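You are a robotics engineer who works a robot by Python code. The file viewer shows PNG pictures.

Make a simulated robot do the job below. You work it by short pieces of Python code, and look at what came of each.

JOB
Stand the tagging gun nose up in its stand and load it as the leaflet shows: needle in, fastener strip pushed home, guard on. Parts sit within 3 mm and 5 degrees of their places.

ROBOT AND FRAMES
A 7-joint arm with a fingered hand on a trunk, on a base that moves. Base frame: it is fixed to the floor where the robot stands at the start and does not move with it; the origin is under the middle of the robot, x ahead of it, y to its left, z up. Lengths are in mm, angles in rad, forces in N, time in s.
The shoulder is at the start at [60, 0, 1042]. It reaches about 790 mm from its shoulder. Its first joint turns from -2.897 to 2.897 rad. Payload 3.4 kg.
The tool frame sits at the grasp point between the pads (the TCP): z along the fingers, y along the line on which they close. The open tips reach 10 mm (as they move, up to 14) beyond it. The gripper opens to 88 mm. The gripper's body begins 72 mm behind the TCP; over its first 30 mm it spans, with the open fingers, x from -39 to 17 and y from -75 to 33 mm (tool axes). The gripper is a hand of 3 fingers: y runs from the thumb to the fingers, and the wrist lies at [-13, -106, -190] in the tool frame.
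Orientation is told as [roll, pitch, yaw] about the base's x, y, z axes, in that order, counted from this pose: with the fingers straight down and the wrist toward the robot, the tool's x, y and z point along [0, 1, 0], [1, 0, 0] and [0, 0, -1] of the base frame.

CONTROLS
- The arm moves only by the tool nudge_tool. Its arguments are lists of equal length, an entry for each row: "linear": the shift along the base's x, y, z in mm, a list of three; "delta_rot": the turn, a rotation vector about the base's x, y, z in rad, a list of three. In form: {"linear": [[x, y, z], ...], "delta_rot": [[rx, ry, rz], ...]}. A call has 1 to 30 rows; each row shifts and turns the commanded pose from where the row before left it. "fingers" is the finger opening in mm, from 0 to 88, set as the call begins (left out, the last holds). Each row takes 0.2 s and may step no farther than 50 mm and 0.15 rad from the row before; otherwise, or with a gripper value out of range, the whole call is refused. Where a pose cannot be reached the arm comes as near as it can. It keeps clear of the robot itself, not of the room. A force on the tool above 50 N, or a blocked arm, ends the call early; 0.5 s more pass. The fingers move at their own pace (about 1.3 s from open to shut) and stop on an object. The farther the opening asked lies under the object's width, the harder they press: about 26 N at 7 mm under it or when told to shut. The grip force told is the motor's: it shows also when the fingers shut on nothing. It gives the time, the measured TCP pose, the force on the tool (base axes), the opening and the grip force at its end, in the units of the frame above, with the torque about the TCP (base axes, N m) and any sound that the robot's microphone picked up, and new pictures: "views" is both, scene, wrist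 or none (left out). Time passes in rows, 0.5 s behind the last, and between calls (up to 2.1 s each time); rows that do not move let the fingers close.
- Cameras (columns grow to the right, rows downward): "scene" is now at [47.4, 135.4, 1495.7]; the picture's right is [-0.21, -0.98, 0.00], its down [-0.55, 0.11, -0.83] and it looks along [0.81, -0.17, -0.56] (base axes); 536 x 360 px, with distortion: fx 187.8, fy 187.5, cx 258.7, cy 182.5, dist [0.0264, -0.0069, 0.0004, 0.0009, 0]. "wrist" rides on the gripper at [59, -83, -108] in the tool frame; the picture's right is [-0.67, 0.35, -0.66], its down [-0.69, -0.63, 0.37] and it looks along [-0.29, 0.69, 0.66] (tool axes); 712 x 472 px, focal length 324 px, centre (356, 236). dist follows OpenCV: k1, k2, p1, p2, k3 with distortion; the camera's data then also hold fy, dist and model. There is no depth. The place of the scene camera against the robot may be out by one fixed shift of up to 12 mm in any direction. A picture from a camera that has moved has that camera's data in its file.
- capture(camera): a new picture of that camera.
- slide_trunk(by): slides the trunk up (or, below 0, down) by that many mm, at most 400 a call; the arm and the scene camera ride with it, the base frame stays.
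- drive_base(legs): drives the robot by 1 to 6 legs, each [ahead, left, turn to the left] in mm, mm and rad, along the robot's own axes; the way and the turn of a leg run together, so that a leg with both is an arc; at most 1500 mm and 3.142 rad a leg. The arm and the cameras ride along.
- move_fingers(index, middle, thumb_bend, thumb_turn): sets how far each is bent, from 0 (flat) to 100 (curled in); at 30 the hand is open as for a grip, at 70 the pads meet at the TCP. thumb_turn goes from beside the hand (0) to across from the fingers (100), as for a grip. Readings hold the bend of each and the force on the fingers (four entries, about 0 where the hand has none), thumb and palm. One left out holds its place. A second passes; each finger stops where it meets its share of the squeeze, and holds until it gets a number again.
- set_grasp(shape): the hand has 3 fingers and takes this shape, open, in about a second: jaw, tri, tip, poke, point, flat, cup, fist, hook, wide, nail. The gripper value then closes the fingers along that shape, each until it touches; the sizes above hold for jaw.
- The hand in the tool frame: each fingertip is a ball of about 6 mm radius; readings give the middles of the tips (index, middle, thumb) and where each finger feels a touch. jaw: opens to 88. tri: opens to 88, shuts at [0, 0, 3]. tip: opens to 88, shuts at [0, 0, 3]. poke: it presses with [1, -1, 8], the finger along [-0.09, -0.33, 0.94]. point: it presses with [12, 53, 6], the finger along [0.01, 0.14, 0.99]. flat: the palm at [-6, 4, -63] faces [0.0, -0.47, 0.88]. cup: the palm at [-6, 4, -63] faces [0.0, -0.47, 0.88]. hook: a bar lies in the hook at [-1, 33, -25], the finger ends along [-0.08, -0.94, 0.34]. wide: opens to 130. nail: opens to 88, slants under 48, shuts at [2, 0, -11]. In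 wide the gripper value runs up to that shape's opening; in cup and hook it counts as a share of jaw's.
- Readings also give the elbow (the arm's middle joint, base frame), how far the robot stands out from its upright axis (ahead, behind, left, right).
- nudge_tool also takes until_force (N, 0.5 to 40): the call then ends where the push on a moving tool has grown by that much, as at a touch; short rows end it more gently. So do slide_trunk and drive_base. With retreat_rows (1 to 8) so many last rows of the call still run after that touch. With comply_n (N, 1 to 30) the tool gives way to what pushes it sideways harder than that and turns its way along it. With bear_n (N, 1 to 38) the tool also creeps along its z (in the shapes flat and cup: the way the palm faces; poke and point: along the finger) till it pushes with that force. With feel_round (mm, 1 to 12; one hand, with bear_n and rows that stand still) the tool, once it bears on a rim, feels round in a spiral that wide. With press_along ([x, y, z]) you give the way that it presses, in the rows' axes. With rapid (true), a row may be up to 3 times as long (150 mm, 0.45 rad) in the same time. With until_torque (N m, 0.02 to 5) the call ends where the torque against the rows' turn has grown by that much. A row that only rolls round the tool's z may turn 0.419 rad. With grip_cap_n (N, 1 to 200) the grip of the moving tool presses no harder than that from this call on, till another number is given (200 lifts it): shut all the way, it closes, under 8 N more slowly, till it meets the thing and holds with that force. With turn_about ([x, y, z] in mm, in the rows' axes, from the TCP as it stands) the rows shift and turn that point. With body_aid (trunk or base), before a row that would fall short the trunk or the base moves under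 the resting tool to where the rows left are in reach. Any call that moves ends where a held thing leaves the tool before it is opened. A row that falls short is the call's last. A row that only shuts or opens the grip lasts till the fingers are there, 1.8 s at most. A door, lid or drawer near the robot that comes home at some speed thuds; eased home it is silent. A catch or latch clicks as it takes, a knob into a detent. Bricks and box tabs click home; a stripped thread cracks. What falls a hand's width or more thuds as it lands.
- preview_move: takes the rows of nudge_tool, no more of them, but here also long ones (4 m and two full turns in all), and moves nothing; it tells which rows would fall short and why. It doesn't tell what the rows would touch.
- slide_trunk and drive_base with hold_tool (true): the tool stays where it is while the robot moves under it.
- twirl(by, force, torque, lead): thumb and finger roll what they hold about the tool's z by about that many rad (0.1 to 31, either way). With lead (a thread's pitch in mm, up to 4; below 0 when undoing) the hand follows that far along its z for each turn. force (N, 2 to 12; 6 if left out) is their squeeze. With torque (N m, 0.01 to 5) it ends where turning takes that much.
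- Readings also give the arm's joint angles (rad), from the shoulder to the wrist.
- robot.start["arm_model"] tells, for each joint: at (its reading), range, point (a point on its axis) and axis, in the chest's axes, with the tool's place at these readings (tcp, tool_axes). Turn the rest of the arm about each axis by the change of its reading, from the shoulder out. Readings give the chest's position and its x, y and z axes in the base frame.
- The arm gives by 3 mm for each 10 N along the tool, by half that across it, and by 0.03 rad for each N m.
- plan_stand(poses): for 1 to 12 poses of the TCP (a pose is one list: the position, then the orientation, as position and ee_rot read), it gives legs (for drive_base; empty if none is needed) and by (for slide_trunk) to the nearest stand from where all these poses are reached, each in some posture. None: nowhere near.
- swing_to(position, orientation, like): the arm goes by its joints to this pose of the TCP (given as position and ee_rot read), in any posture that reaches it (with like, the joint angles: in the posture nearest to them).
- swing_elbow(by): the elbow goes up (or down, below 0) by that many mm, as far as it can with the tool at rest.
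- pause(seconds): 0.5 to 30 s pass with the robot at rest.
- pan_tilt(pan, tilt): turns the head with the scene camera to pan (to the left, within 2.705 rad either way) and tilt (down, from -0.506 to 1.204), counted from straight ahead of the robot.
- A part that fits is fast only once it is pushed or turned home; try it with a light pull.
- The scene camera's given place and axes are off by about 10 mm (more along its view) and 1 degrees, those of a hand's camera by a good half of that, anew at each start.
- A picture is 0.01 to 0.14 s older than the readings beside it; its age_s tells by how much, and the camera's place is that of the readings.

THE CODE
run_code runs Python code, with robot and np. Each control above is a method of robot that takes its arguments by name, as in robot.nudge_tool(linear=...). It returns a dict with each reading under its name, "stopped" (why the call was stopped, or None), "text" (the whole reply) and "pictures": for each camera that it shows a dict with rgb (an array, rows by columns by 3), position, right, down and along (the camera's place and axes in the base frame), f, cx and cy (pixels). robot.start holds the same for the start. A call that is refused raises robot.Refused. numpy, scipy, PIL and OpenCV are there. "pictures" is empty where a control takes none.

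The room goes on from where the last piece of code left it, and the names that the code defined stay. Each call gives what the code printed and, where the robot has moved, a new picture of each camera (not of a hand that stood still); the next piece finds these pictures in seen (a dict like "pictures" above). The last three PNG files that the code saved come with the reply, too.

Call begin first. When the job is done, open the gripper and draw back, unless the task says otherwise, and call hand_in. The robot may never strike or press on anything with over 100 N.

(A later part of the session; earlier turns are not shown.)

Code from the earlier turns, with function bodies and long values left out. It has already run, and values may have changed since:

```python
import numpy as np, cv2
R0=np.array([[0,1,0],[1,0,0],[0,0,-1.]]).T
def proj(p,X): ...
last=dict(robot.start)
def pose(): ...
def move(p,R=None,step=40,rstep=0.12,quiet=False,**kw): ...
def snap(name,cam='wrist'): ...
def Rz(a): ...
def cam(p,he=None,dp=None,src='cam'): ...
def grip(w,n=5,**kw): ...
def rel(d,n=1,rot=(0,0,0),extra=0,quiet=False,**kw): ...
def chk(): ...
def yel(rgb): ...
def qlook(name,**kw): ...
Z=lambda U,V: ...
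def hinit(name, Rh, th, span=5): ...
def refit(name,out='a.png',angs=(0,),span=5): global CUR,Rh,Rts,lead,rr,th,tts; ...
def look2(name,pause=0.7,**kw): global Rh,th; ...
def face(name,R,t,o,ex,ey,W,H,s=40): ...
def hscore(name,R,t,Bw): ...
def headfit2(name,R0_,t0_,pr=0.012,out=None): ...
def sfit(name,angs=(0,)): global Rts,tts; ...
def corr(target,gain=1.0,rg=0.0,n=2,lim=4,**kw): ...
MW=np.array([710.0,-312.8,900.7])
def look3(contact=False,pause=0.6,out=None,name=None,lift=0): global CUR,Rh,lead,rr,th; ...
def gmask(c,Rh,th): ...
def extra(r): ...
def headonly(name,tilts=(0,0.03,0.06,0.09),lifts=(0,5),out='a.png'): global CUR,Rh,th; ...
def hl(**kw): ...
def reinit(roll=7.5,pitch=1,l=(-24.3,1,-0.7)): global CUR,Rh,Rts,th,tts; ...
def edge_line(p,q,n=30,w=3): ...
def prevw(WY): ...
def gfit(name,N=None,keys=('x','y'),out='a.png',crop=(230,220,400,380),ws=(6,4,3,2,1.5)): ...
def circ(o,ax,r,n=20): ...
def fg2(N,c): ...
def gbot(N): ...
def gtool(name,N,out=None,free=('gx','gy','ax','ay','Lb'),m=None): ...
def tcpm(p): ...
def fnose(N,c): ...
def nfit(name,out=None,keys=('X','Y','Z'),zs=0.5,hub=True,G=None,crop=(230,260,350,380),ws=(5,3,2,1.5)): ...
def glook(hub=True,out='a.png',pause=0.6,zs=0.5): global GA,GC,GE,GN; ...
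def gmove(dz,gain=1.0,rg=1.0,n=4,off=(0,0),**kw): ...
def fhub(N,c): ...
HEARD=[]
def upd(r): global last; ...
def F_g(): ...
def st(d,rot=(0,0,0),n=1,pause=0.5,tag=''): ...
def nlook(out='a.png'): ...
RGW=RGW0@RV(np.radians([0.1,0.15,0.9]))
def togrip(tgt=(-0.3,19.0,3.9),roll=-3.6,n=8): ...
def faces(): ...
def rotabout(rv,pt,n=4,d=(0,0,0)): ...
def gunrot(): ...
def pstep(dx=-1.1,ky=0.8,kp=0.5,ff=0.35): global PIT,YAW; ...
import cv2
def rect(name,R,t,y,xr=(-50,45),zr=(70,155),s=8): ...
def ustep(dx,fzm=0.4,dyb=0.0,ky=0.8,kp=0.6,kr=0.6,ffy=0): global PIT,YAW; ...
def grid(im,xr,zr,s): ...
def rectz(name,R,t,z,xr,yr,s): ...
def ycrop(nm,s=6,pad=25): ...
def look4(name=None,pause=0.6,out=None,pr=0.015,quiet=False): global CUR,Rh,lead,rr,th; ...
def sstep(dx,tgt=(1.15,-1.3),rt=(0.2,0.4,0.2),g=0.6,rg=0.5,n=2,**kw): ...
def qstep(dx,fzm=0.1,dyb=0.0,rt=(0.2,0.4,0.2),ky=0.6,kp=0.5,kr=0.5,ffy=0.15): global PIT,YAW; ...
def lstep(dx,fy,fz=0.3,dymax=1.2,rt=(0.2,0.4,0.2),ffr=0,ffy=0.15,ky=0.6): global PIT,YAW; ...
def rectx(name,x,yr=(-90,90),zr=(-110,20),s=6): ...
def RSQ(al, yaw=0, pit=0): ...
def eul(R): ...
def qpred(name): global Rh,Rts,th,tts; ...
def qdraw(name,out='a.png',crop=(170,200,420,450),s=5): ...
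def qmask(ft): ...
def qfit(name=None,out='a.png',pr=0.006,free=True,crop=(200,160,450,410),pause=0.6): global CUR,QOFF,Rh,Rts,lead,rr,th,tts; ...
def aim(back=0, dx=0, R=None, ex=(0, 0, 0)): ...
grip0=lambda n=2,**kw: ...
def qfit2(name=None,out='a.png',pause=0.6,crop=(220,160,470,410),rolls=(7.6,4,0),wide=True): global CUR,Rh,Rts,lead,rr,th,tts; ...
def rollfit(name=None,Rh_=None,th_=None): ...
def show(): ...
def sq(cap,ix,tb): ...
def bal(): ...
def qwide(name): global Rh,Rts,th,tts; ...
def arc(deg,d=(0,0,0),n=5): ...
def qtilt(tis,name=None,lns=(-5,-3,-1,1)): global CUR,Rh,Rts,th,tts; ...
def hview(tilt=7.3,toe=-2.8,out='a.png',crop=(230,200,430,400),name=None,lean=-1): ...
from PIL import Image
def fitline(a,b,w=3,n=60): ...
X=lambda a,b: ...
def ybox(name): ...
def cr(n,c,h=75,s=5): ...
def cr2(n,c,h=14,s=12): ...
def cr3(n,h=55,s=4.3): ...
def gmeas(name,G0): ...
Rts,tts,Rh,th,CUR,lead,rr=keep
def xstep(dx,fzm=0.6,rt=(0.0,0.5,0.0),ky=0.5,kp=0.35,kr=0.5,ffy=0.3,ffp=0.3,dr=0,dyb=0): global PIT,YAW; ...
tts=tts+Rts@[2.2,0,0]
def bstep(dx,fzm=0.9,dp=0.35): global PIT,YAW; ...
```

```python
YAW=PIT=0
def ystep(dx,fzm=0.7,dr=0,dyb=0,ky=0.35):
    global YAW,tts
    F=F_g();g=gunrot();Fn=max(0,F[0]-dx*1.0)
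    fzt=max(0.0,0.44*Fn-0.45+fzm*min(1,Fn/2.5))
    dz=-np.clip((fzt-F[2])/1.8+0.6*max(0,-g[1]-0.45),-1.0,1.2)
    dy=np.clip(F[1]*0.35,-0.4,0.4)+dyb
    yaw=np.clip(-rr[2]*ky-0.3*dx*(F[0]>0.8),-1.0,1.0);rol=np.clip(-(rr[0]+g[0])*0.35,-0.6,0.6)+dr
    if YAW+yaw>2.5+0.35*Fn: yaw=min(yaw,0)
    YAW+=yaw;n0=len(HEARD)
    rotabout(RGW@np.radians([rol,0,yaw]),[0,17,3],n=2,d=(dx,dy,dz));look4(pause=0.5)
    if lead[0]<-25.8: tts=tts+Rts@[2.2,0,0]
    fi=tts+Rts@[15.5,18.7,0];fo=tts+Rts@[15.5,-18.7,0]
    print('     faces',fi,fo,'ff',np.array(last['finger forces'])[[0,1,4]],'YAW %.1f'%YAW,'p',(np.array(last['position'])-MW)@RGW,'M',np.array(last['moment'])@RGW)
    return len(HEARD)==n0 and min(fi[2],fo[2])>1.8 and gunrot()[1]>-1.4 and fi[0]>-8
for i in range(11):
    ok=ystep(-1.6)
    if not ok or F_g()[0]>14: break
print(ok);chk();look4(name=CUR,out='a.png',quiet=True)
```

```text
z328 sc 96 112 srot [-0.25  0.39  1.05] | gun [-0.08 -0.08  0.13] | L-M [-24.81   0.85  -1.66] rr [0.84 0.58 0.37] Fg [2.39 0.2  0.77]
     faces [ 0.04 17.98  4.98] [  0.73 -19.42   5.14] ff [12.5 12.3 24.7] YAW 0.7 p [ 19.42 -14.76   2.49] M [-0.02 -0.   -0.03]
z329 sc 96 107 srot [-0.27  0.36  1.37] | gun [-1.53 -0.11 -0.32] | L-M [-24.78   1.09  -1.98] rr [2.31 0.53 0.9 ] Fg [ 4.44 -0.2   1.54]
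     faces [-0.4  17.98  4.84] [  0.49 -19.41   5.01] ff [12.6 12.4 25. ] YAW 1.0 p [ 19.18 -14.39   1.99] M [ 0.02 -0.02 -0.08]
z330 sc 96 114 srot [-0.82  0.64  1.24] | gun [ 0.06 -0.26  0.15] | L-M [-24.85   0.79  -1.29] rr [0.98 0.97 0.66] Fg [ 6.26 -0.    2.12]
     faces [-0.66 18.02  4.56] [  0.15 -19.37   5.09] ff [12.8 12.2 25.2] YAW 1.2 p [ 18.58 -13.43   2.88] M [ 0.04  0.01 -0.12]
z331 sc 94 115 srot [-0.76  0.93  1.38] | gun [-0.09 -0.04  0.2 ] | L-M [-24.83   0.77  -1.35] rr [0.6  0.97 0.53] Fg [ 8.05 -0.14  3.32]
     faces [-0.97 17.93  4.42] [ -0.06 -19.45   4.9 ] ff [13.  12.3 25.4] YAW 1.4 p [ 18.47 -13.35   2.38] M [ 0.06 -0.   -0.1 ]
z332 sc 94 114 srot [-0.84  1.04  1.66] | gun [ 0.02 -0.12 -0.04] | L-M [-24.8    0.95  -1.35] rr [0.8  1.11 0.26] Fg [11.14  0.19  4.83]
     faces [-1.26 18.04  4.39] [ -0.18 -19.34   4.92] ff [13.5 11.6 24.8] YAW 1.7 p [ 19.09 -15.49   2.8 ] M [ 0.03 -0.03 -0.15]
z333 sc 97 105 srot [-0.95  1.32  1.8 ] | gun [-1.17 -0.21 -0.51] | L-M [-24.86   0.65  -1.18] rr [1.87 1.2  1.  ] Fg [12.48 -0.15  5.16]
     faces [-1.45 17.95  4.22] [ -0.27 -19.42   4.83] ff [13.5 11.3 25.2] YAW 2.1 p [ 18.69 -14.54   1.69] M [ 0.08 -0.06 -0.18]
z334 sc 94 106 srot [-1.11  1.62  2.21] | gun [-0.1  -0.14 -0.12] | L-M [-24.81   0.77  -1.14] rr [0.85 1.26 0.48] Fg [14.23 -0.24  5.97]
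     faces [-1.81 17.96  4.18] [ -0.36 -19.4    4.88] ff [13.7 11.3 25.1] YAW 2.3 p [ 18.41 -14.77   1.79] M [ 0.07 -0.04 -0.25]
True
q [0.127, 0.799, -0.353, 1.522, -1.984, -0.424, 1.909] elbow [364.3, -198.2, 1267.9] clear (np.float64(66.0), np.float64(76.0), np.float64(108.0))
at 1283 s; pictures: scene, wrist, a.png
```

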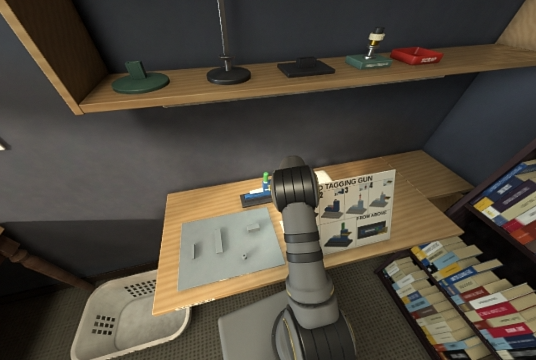

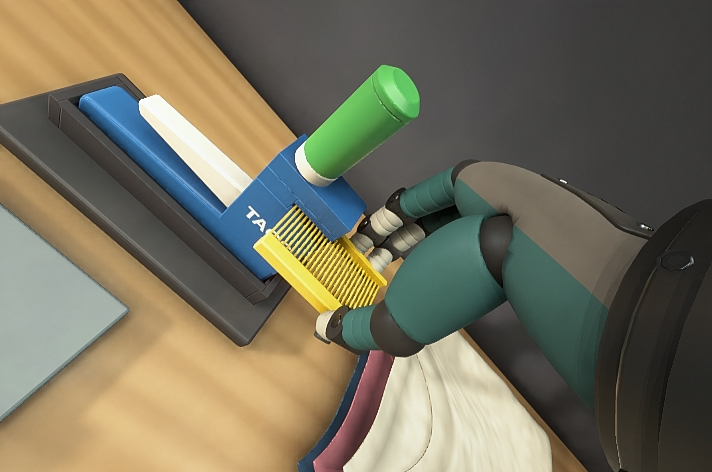

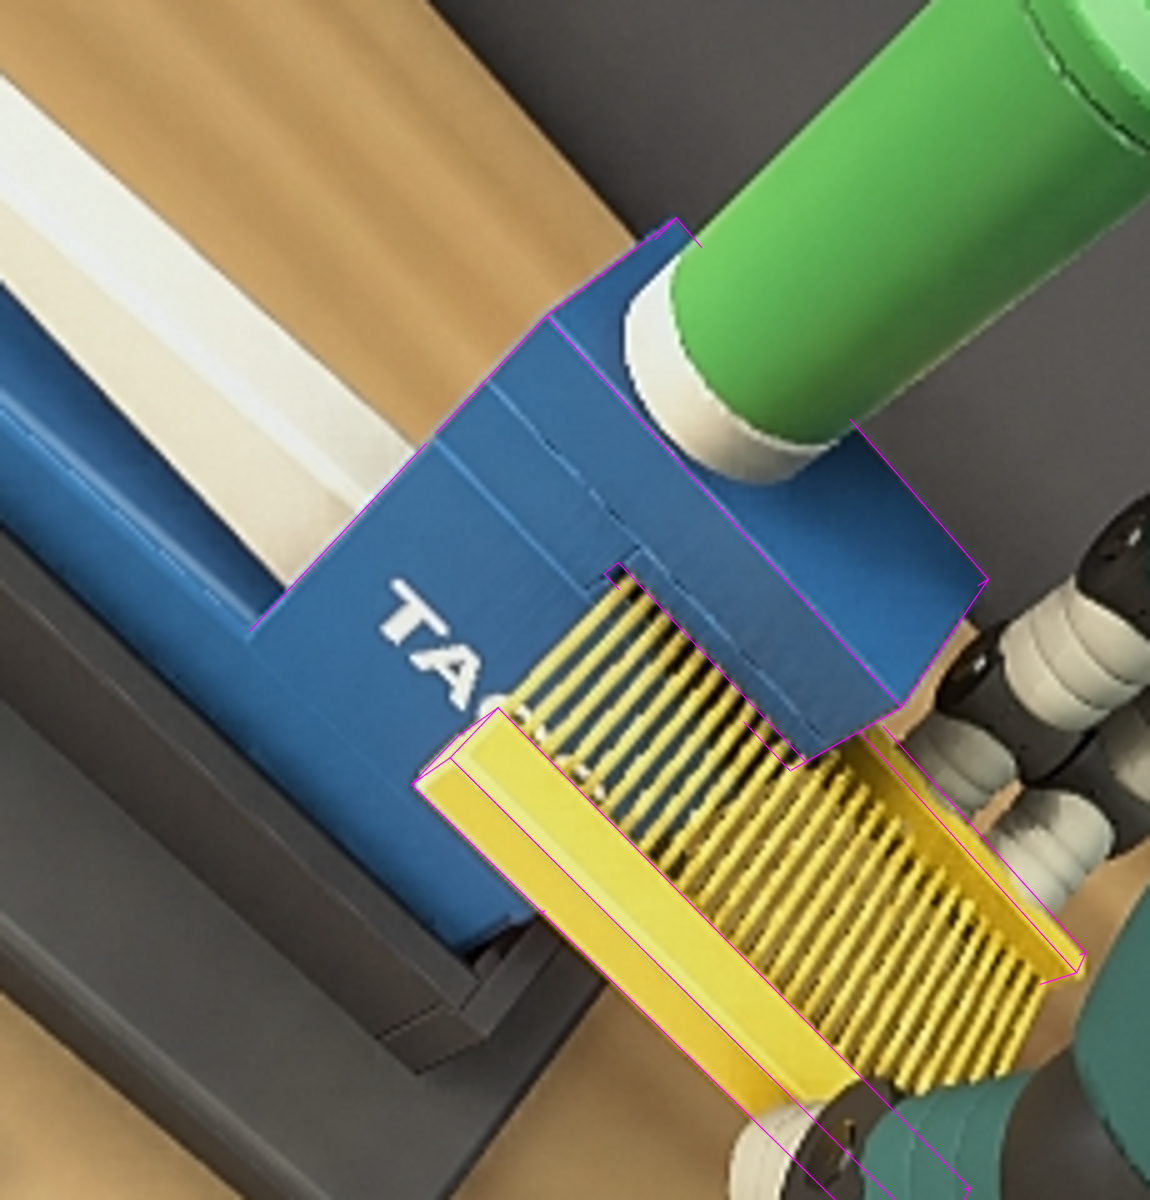

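```python
for i in range(8):
    ok=ystep(-1.5,fzm=0.5)
    if not ok or F_g()[0]>22.5: break
print(ok);chk();look4(name=CUR,out='a.png',quiet=True)
```

```text
z335 sc 86 106 srot [-1.89  1.28  2.48] | gun [ 0.05 -0.38  0.13] | L-M [-24.89   0.75  -0.9 ] rr [1.13 1.39 0.24] Fg [15.68 -0.25  6.2 ]
     faces [-2.68 17.97  3.6 ] [ -1.04 -19.37   4.82] ff [14.  11.2 25.6] YAW 2.5 p [ 16.94 -13.21   2.07] M [ 0.09 -0.04 -0.15]
z336 sc 94 96 srot [-2.18  1.44  2.71] | gun [-1.69 -0.35 -0.16] | L-M [-24.82   0.92  -1.29] rr [2.47 1.43 0.48] Fg [15.7   0.42  6.33]
     faces [-4.36 17.81  3.15] [ -2.58 -19.52   4.55] ff [14.1 11.9 25.8] YAW 2.9 p [ 15.44 -14.18   0.68] M [ 0.09 -0.05 -0.31]
z337 sc 94 96 srot [-2.91  1.85  2.51] | gun [-0.06 -0.1   0.1 ] | L-M [-24.85   0.6   -0.56] rr [1.57 1.61 0.4 ] Fg [16.   -0.06  7.07]
     faces [-4.62 17.8   2.67] [ -2.96 -19.52   4.55] ff [13.6 11.9 25.6] YAW 3.2 p [ 14.88 -14.64   0.88] M [ 0.1  -0.03 -0.23]
z338 sc 92 95 srot [-2.89  1.87  3.33] | gun [ 0.18 -0.05  0.19] | L-M [-24.68   0.01  -0.41] rr [0.78 1.38 0.12] Fg [16.82  0.21  7.29]
     faces [-6.17 17.34  2.36] [ -3.97 -19.95   4.21] ff [13.9 12.7 26.5] YAW 3.5 p [ 13.12 -14.11   1.78] M [ 0.12 -0.01 -0.31]
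z339 sc 94 94 srot [-2.66  1.37  3.55] | gun [ 0.06 -0.29 -0.  ] | L-M [-24.62   0.03  -0.73] rr [0.22 1.32 0.15] Fg [17.7  -0.24  7.73]
     faces [-6.59 17.15  2.37] [ -4.25 -20.14   4.07] ff [13.8 12.3 26.1] YAW 3.9 p [ 13.83 -13.25   0.27] M [ 0.09 -0.06 -0.27]
z340 sc 90 98 srot [-2.96  2.15  3.76] | gun [ 0.02 -0.04  0.17] | L-M [-24.69  -0.02  -0.5 ] rr [0.44 1.51 0.28] Fg [16.73 -0.92  7.85]
     faces [-6.45 17.11  2.23] [ -3.96 -20.16   4.11] ff [14.  12.1 26.2] YAW 4.3 p [ 12.57 -13.67   0.77] M [ 0.07 -0.02 -0.26]
z341 sc 91 94 srot [-3.18  1.87  4.03] | gun [-0.04 -0.09  0.19] | L-M [-24.66   0.27  -0.67] rr [0.43 1.61 0.04] Fg [17.75 -0.12  7.94]
     faces [-6.78 17.07  2.12] [ -4.12 -20.18   4.15] ff [14.8 12.4 26.1] YAW 4.6 p [ 10.09 -14.03   0.57] M [ 0.07 -0.02 -0.31]
z342 sc 94 92 srot [-3.25  2.27  4.71] | gun [ 0.02 -0.19  0.03] | L-M [-24.63   0.09  -0.35] rr [0.54 1.88 0.32] Fg [15.19 -0.23  7.31]
     faces [-6.56 16.94  2.09] [ -3.44 -20.28   4.15] ff [14.7 11.9 26.1] YAW 5.1 p [  6.42 -13.51  -0.14] M [ 0.1  -0.02 -0.25]
True
q [0.084, 0.827, -0.396, 1.482, -2.047, -0.485, 1.977] elbow [368.2, -189.4, 1259.4] clear (np.float64(71.0), np.float64(85.0), np.float64(111.0))
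at 1293 s; pictures: scene, wrist, a.png
```

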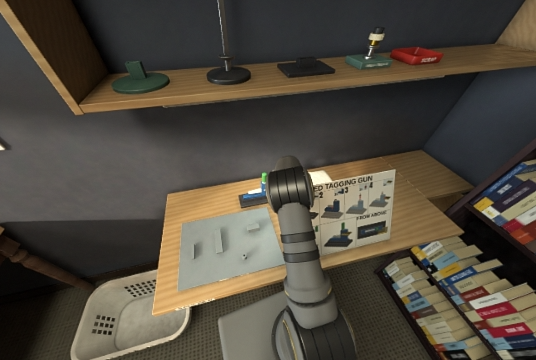

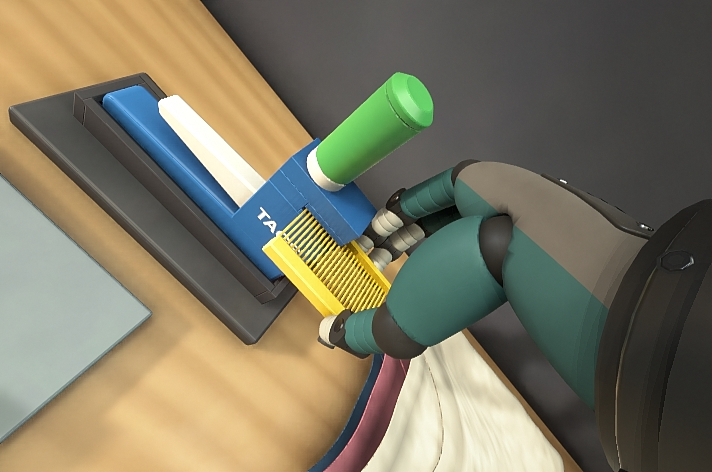

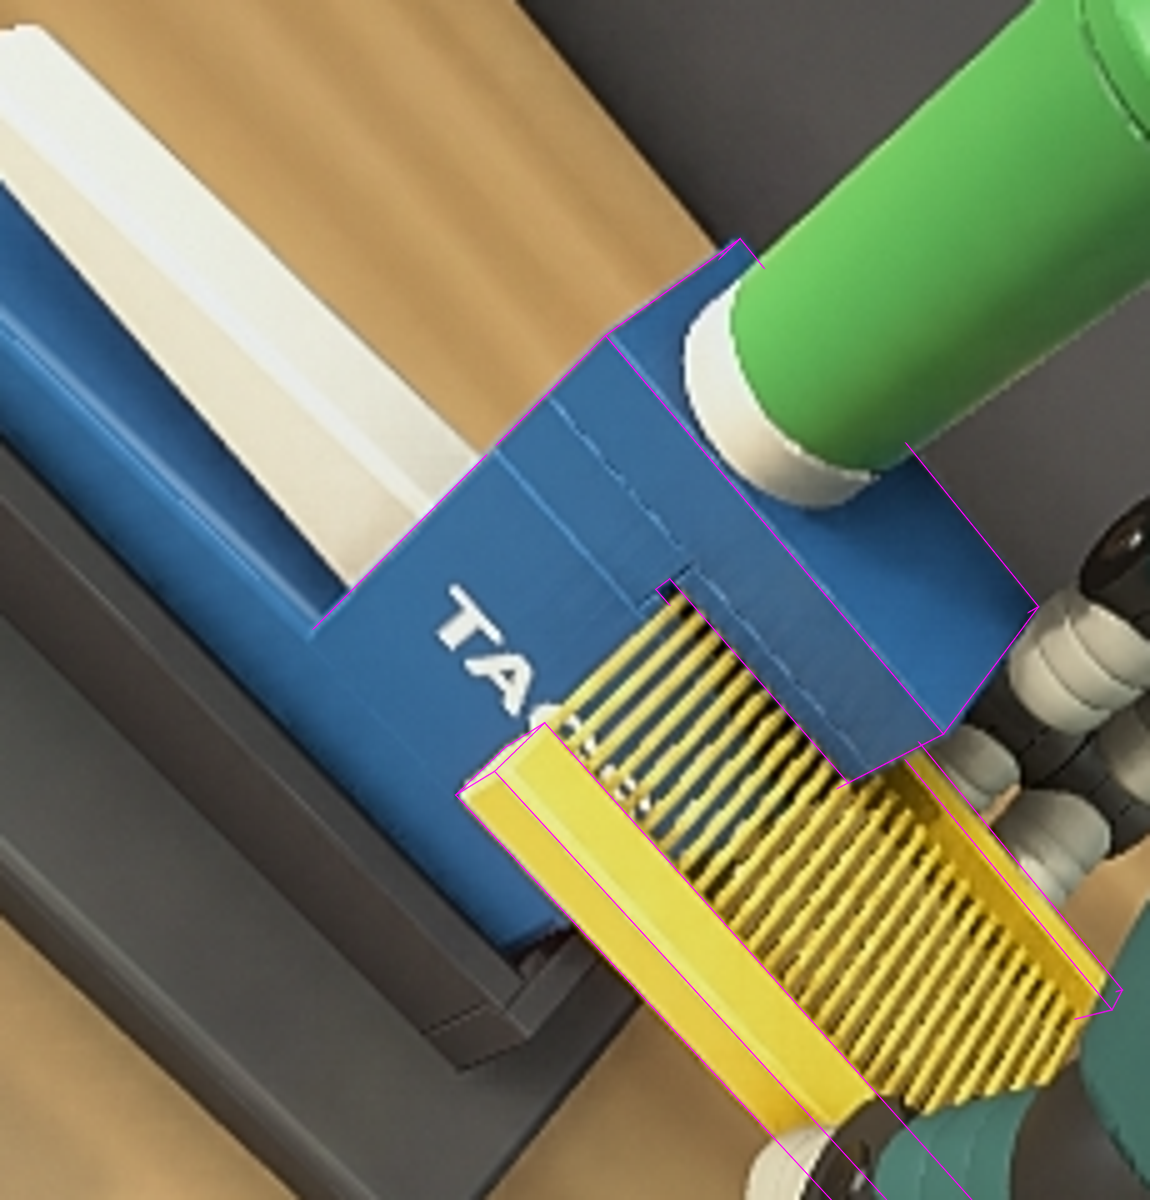

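```python
for i in range(16):
    F=F_g()
    if F[0]<1.3: break
    ystep(1.6 if F[0]>5 else 0.9,fzm=0.5,ky=0.3)
    if gunrot()[1]<-2.0: break
chk();look4(name=CUR,out='a.png',quiet=True)
```

```text
z343 sc 93 93 srot [-3.15  1.91  4.41] | gun [ 0.03 -0.26 -0.24] | L-M [-24.61   0.04  -0.44] rr [-0.03  1.78  0.31] Fg [12.94  0.2   5.71]
     faces [-6.67 16.98  2.27] [ -3.76 -20.26   4.27] ff [14.6 11.5 24.7] YAW 4.5 p [  6.03 -13.65   0.26] M [ 0.08 -0.03 -0.26]
z344 sc 92 88 srot [-2.99  3.47  4.  ] | gun [-0.05 -0.01 -0.01] | L-M [-24.57   0.29   0.03] rr [-0.07  3.27  0.39] Fg [10.44  0.02  5.89]
     faces [-6.43 16.92  2.35] [ -3.76 -20.34   4.22] ff [13.8 11.4 24.5] YAW 3.9 p [  6.31 -13.43  -0.44] M [ 0.1  -0.04 -0.19]
z345 sc 91 87 srot [-2.86  3.32  3.41] | gun [ 0.07 -0.11  0.16] | L-M [-24.53   0.32   0.03] rr [-0.41  3.22  0.4 ] Fg [ 8.38 -0.23  4.17]
     faces [-6.11 17.05  2.55] [ -3.83 -20.24   4.35] ff [13.1 11.1 24.1] YAW 3.3 p [  6.5  -13.31  -0.14] M [ 0.08  0.01 -0.16]
z346 sc 92 87 srot [-2.47  2.95  3.14] | gun [0.01 0.09 0.17] | L-M [-24.45   0.18  -0.08] rr [-0.66  2.7   0.16] Fg [ 6.38 -0.08  2.54]
     faces [-5.83 17.16  2.82] [ -3.74 -20.15   4.38] ff [12.6 11.  23.8] YAW 2.7 p [  6.71 -13.38   0.26] M [ 0.04 -0.02 -0.11]
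z347 sc 92 89 srot [-2.54  3.11  2.62] | gun [0.1  0.01 0.12] | L-M [-24.56   0.36  -0.04] rr [-0.33  3.09  0.16] Fg [5.02 0.79 2.51]
     faces [-5.24 17.05  2.72] [ -3.49 -20.27   4.33] ff [12.7 10.9 23.2] YAW 2.2 p [  8.64 -13.58   0.46] M [ 0.04 -0.04 -0.09]
z348 sc 94 95 srot [-1.93  2.96  2.25] | gun [ 0.01  0.08 -0.07] | L-M [-24.44   0.42  -0.54] rr [-1.08  2.97  0.36] Fg [3.65 0.01 2.  ]
     faces [-4.85 16.95  3.  ] [ -3.35 -20.4    4.22] ff [11.7 11.5 23.5] YAW 1.7 p [  8.24 -12.62   0.35] M [ 0.02  0.04 -0.06]
z349 sc 95 95 srot [-2.01  3.07  2.17] | gun [-1.32 -0.15 -0.63] | L-M [-24.54   0.43  -0.47] rr [0.44 3.13 0.87] Fg [1.91 0.37 0.92]
     faces [-4.47 16.92  3.01] [ -3.02 -20.43   4.29] ff [11.8 11.7 23.1] YAW 1.3 p [  8.5  -13.19   0.56] M [ 0.06  0.01 -0.05]
z350 sc 90 102 srot [-2.27  3.16  1.75] | gun [-1.76 -0.05 -0.41] | L-M [-24.56   0.66  -0.61] rr [1.63 3.1  0.46] Fg [1.33 0.06 1.07]
     faces [-4.23 16.98  2.91] [ -3.05 -20.38   4.36] ff [11.4 11.6 23.1] YAW 0.8 p [  8.26 -13.83  -0.24] M [ 0.04 -0.03  0.02]
z351 sc 90 103 srot [-2.1   1.47  3.61] | gun [-0.35 -0.02  0.11] | L-M [-24.56   1.38  -1.26] rr [ 0.04  1.23 -2.37] Fg [ 0.83 -0.33  0.22]
     faces [-4.04 16.9   3.19] [ -1.66 -20.4    4.54] ff [12.1 12.  24.1] YAW 0.3 p [  8.58 -14.    -0.13] M [-0.02 -0.02  0.  ]
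q [0.061, 0.819, -0.419, 1.503, -2.032, -0.456, 2.028] elbow [372.4, -185.9, 1261.4] clear (np.float64(71.0), np.float64(83.0), np.float64(115.0))
at 1305 s; pictures: scene, wrist, a.png
```

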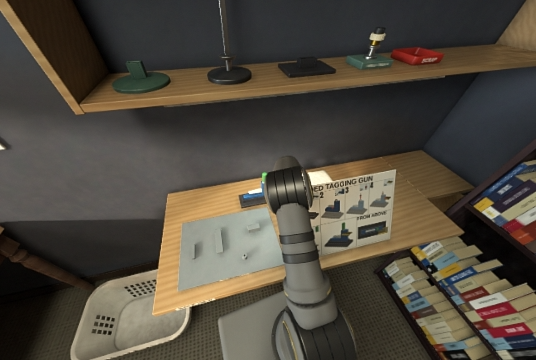

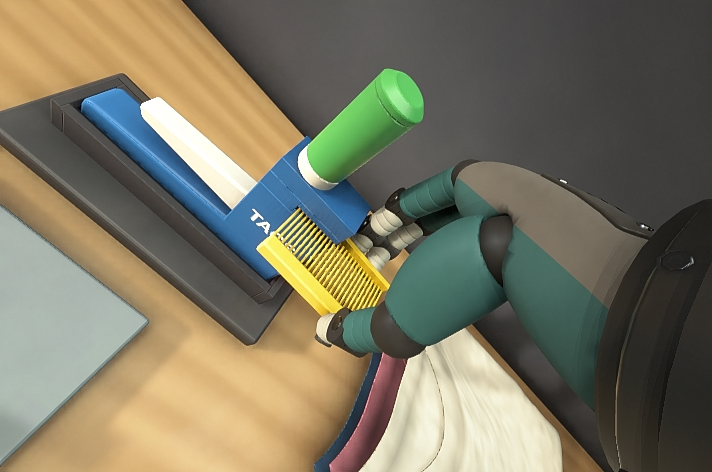

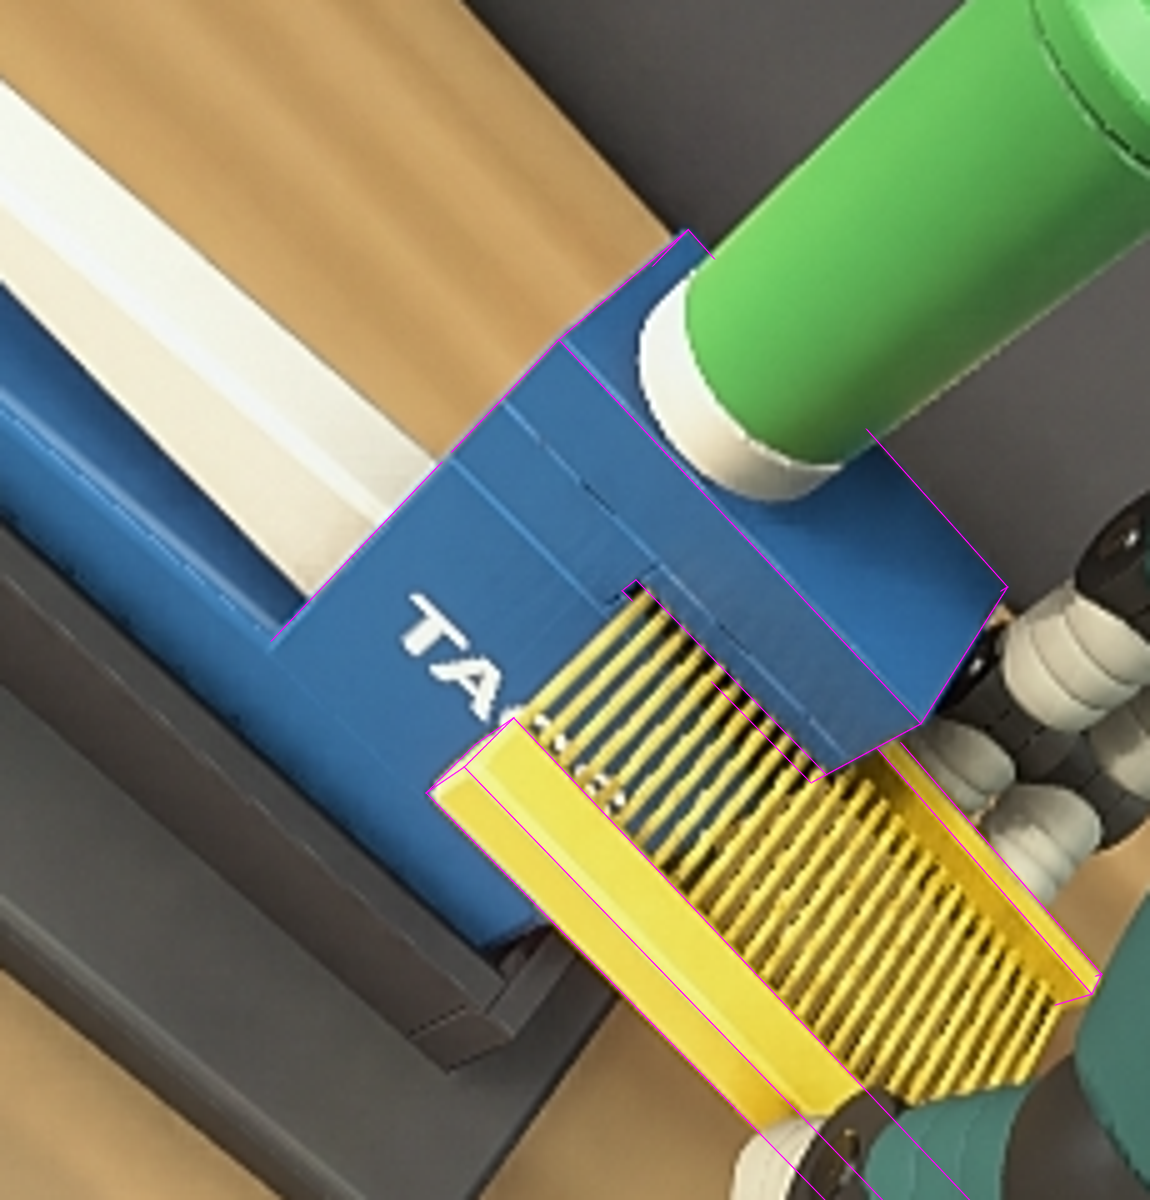

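```python
for cap in (14,7,3):
    grip(20,4,grip_cap_n=cap);look4()
grip(52,8,grip_cap_n=5);upd(robot.pause(seconds=0.6));print(last['finger forces'],F_g())
rel(RGW@[2.5,0,0],n=2,quiet=True)
rel(RGW@[3,0,34],n=6,until_force=2);chk()
MW0=MW.copy();MW=MW0+RGW@[-8,0,0]
reinit();headonly(CUR,tilts=(0,0.03),out='b.png')
```

```text
z352 sc 96 101 srot [-1.97  1.37  2.25] | gun [-1.61 -0.07 -0.16] | L-M [-24.11   1.1   -1.85] rr [ 1.22  1.32 -0.73] Fg [-0.12  0.18  0.79]
z353 sc 97 98 srot [-1.04  2.08  2.62] | gun [ 0.04 -0.01 -0.03] | L-M [-23.9    0.86  -1.44] rr [-1.42  1.83 -1.27] Fg [ 0.03 -0.22 -0.51]
z354 sc 89 102 srot [-1.62  1.92  3.45] | gun [0.   0.1  0.12] | L-M [-24.07   0.79  -0.65] rr [-0.81  1.67 -2.25] Fg [-0.25  0.04  0.4 ]
[0.1, 0.0, 0.0, 0.1, 0.0, 0.0] [ 0.06  0.04 -0.11]
t 1316.4 pos [694.2, -326.9, 934.8] rot [0.0, 0.031, -0.079] F [0.3, 0.8, 0.4] M [0.0, 0.02, 0.0] w 52.6 g 0.1 stop None
q [0.024, 0.768, -0.496, 1.491, -2.096, -0.536, 2.107] elbow [364.0, -181.9, 1273.5] clear (np.float64(96.0), np.float64(100.0), np.float64(102.0))
z355 sc 154 95 lead_t [48.96 18.53 35.15] rot [-9.68  1.01  1.35] | gun rot [ 0.01 -0.03  0.01] | L-M [-24.18   0.7   -1.11] rr [7.26 0.91 0.  ] F [0.1, 0.24, -0.11]
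z355 sc 95 gun rot [ 0.1  -0.06  0.01] mouth shift [-1.39  1.16 -0.25] heel shift [-1.3   1.28 -0.39] F [0.1, 0.24, -0.11]
at 1317 s; pictures: scene, wrist, a.png, b.png
```

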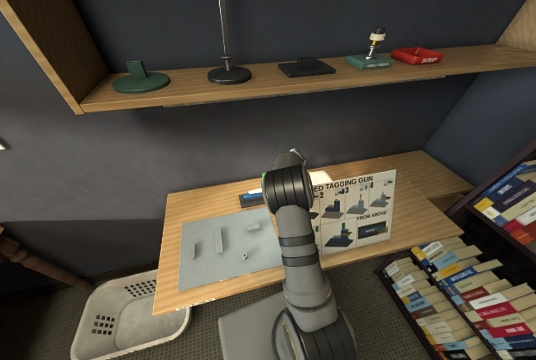

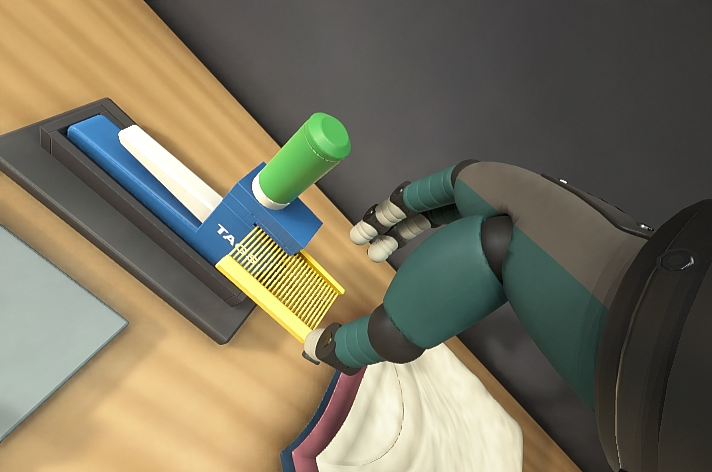

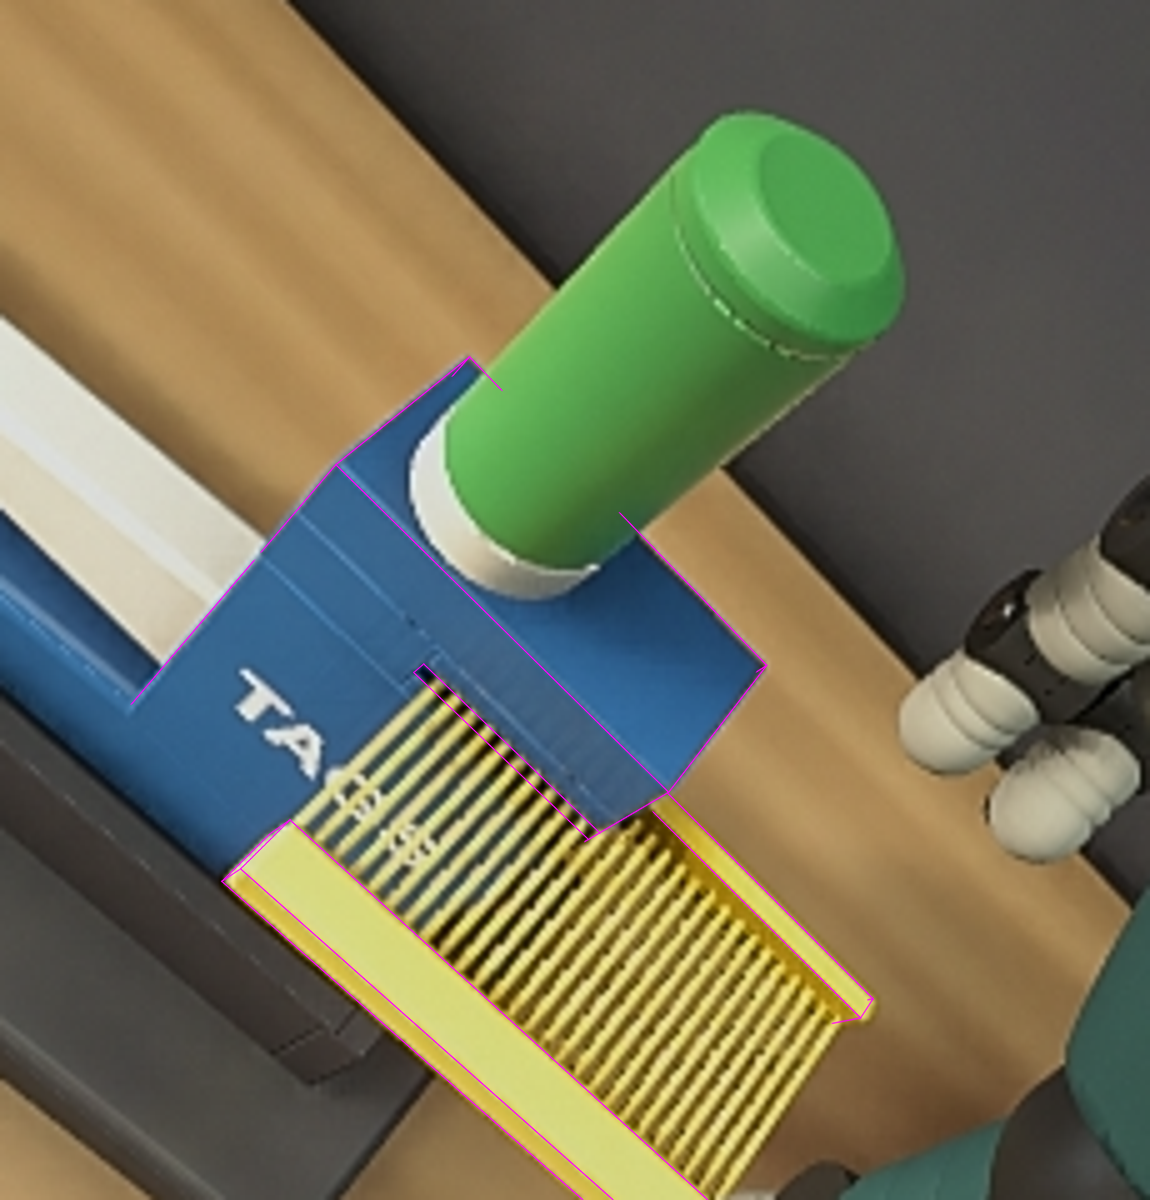

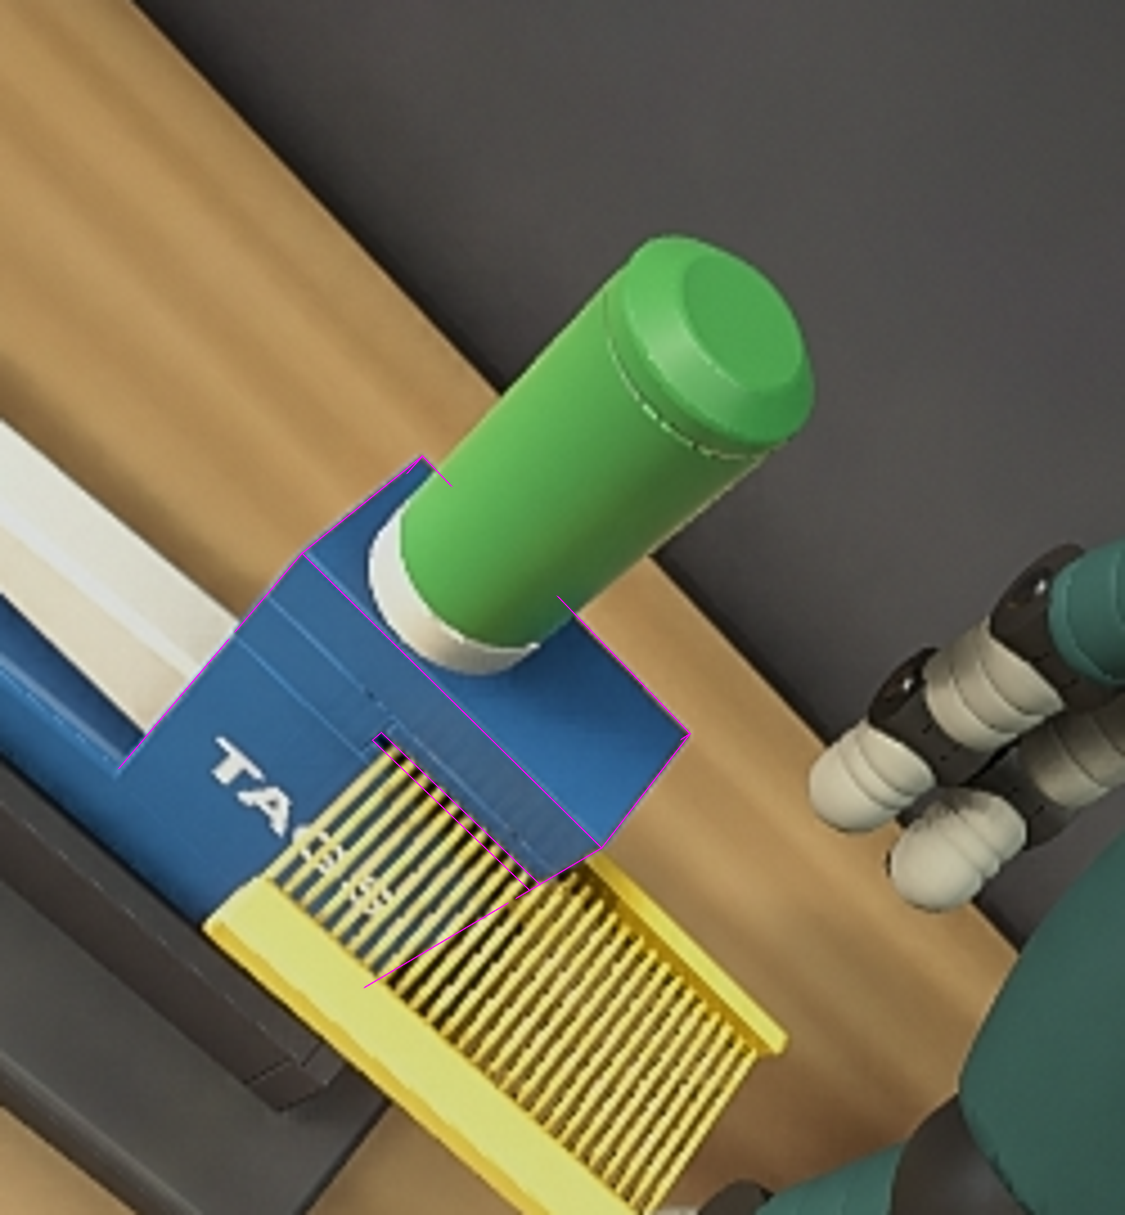

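```python
p,R=pose()
r=move(np.array([p[0],p[1]-3,1020.]),R,step=15);chk()
r=move(np.array([680,-250,1020.]),R0,step=20,rstep=0.05,fingers=88);chk()
upd(robot.pause(seconds=0.8));p=snap('fin1')
px=proj(cam(p),np.array([[720,-250,870.]]))[0];print(px)
x,y=np.round(px).astype(int);im=cv2.copyMakeBorder(p['rgb'],200,200,200,200,0)
Image.fromarray(cv2.resize(im[y+200-130:y+200+130,x+200-170:x+200+170],None,fx=4,fy=4,interpolation=cv2.INTER_CUBIC)).save('a.png');print(HEARD)
```

```text
t 1319.0 pos [691.8, -328.9, 1019.8] rot [-0.002, 0.03, -0.079] F [0.1, -0.4, -0.1] M [0.02, -0.01, 0.01] w 52.6 g 0.0 stop None
q [-0.042, 0.648, -0.614, 1.421, -2.279, -0.705, 2.309] elbow [341.1, -168.4, 1297.3] clear (np.float64(166.0), np.float64(148.0), np.float64(120.0))
t 1320.5 pos [680.7, -249.5, 1021.5] rot [0.004, -0.003, 0.002] F [-0.1, 0.1, 0.4] M [-0.01, 0.01, 0.02] w 86.9 g 0.0 stop None
q [-0.237, 0.497, -0.614, 1.642, -2.299, -0.576, 2.306] elbow [310.8, -142.8, 1322.3] clear (np.float64(160.0), np.float64(134.0), np.float64(140.0))
[257.23 297.94]
[(561.0, 'pop'), (607.9, 'snap'), (1170.7, 'snap')]
at 1321 s; pictures: scene, wrist, a.png
```

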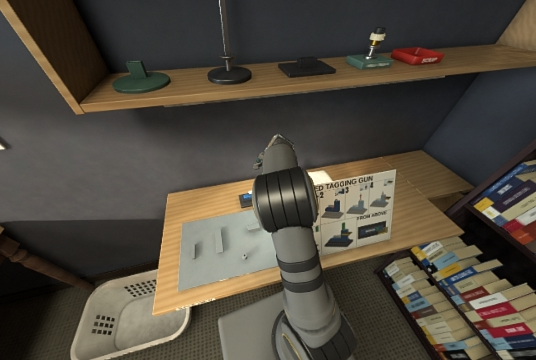

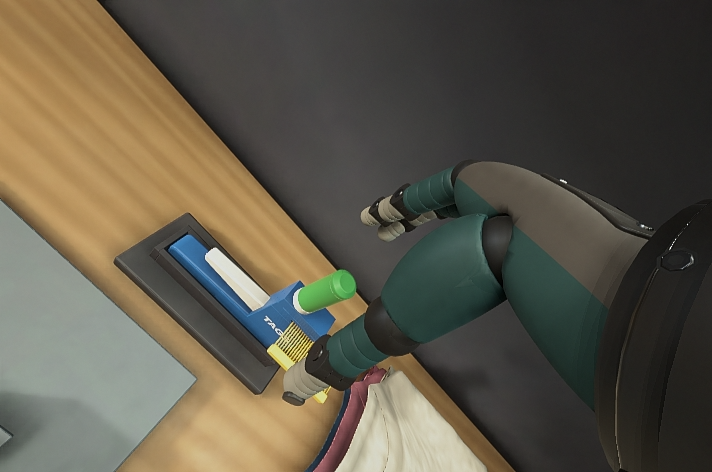

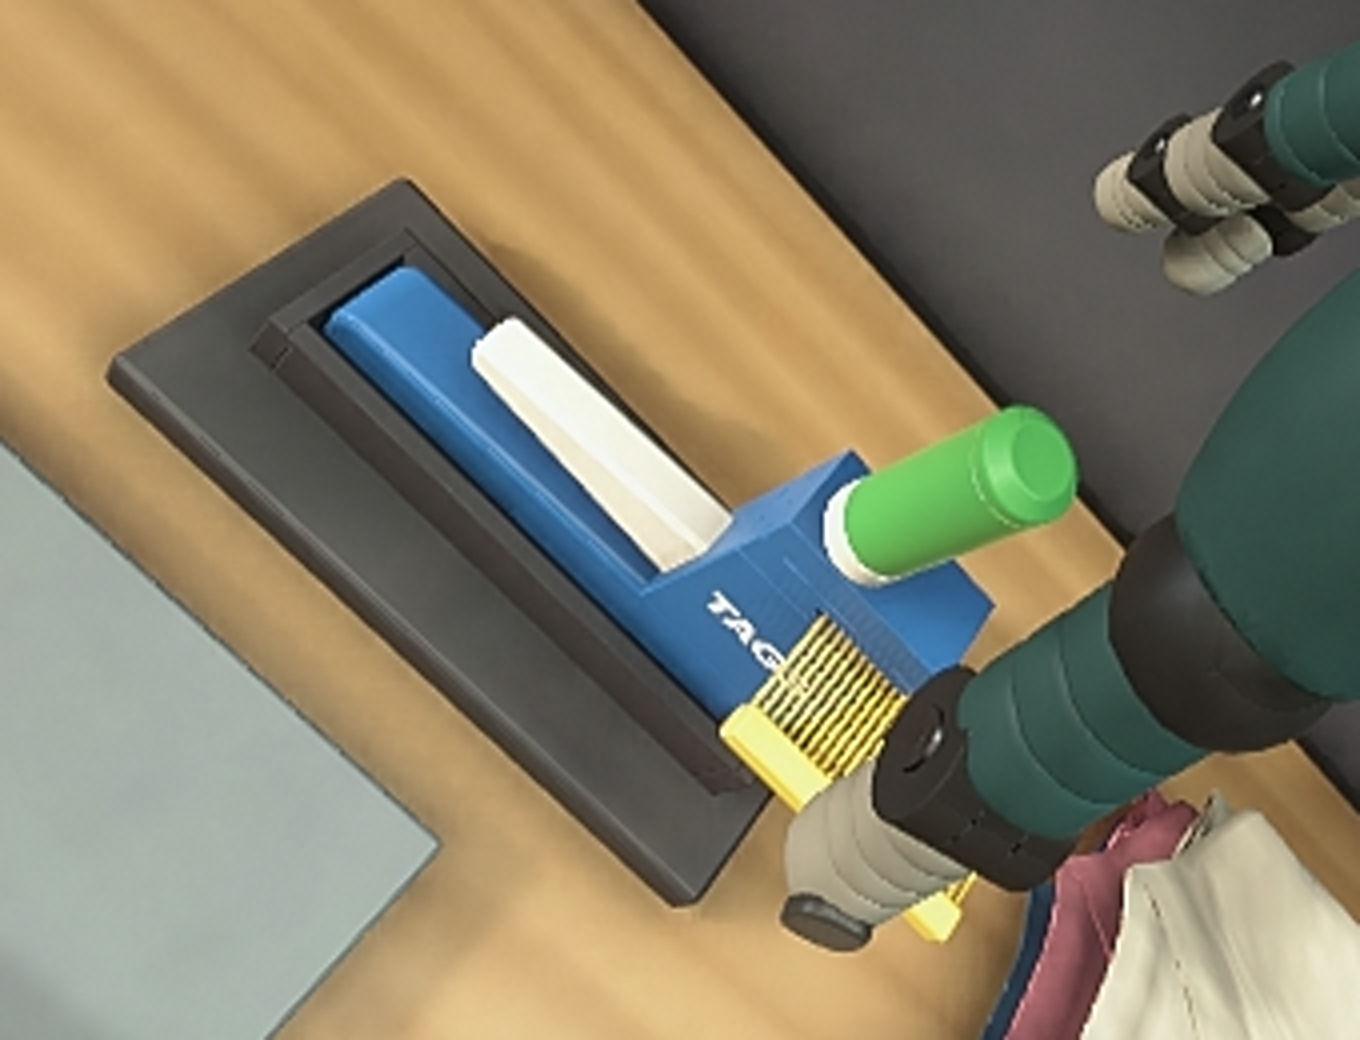

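```python
r=move(np.array([640,-150,1040.]),R0,step=25);chk()
r=move(np.array([520,0,1040.]),Rz(0.3)@R0,step=25,rstep=0.06);chk()
upd(robot.pause(seconds=5));p=snap('fin2','scene');q=snap('fin3')
Image.fromarray(cv2.resize(p['rgb'][150:300,170:400],None,fx=5,fy=5,interpolation=cv2.INTER_CUBIC)).save('a.png');print(HEARD,last['gripper_width'])
```

```text
t 1322.9 pos [642.9, -149.4, 1038.3] rot [0.004, -0.003, 0.0] F [-0.3, 0.6, -0.8] M [-0.02, 0.0, -0.01] w 86.9 g 0.0 stop None
q [-0.754, 0.318, -0.874, 1.876, -2.541, -0.461, 2.665] elbow [250.9, -108.3, 1348.3] clear (np.float64(207.0), np.float64(168.0), np.float64(216.0))
t 1325.2 pos [518.5, 2.7, 1040.9] rot [-0.006, 0.005, 0.296] F [0.3, -0.5, 0.4] M [-0.01, 0.02, 0.0] w 86.9 g 0.2 stop None
q [-2.171, 0.429, -1.908, 2.248, -2.325, -0.497, 2.587] elbow [131.6, -55.1, 1351.7] clear (np.float64(315.0), np.float64(278.0), np.float64(347.0))
[(561.0, 'pop'), (607.9, 'snap'), (1170.7, 'snap')] 86.9
at 1330 s; pictures: scene, wrist, a.png
```

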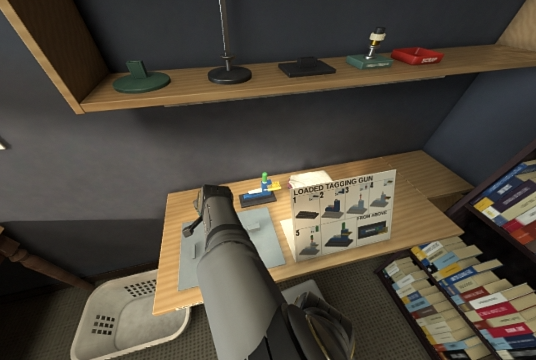

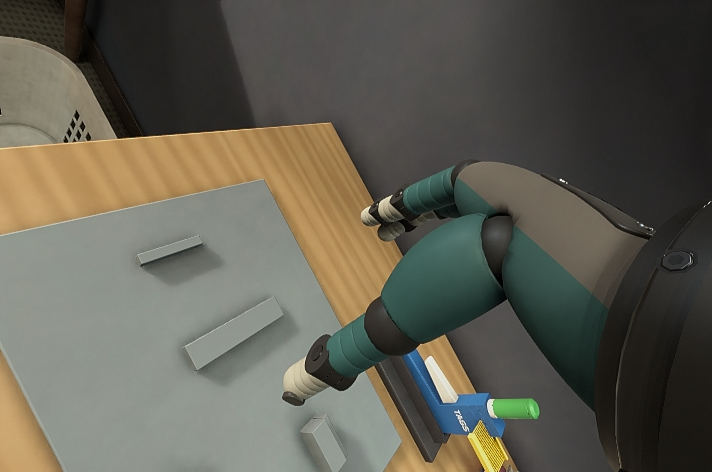

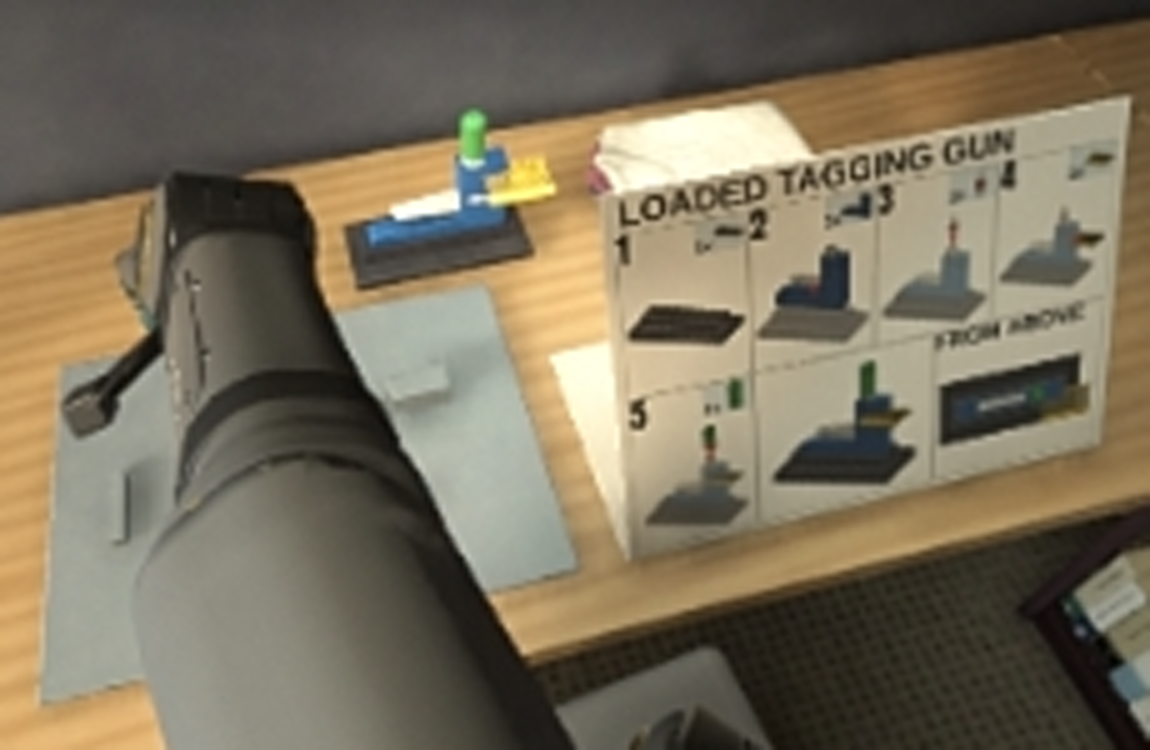

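Request:
hand_in()

```text
Handed in.
```

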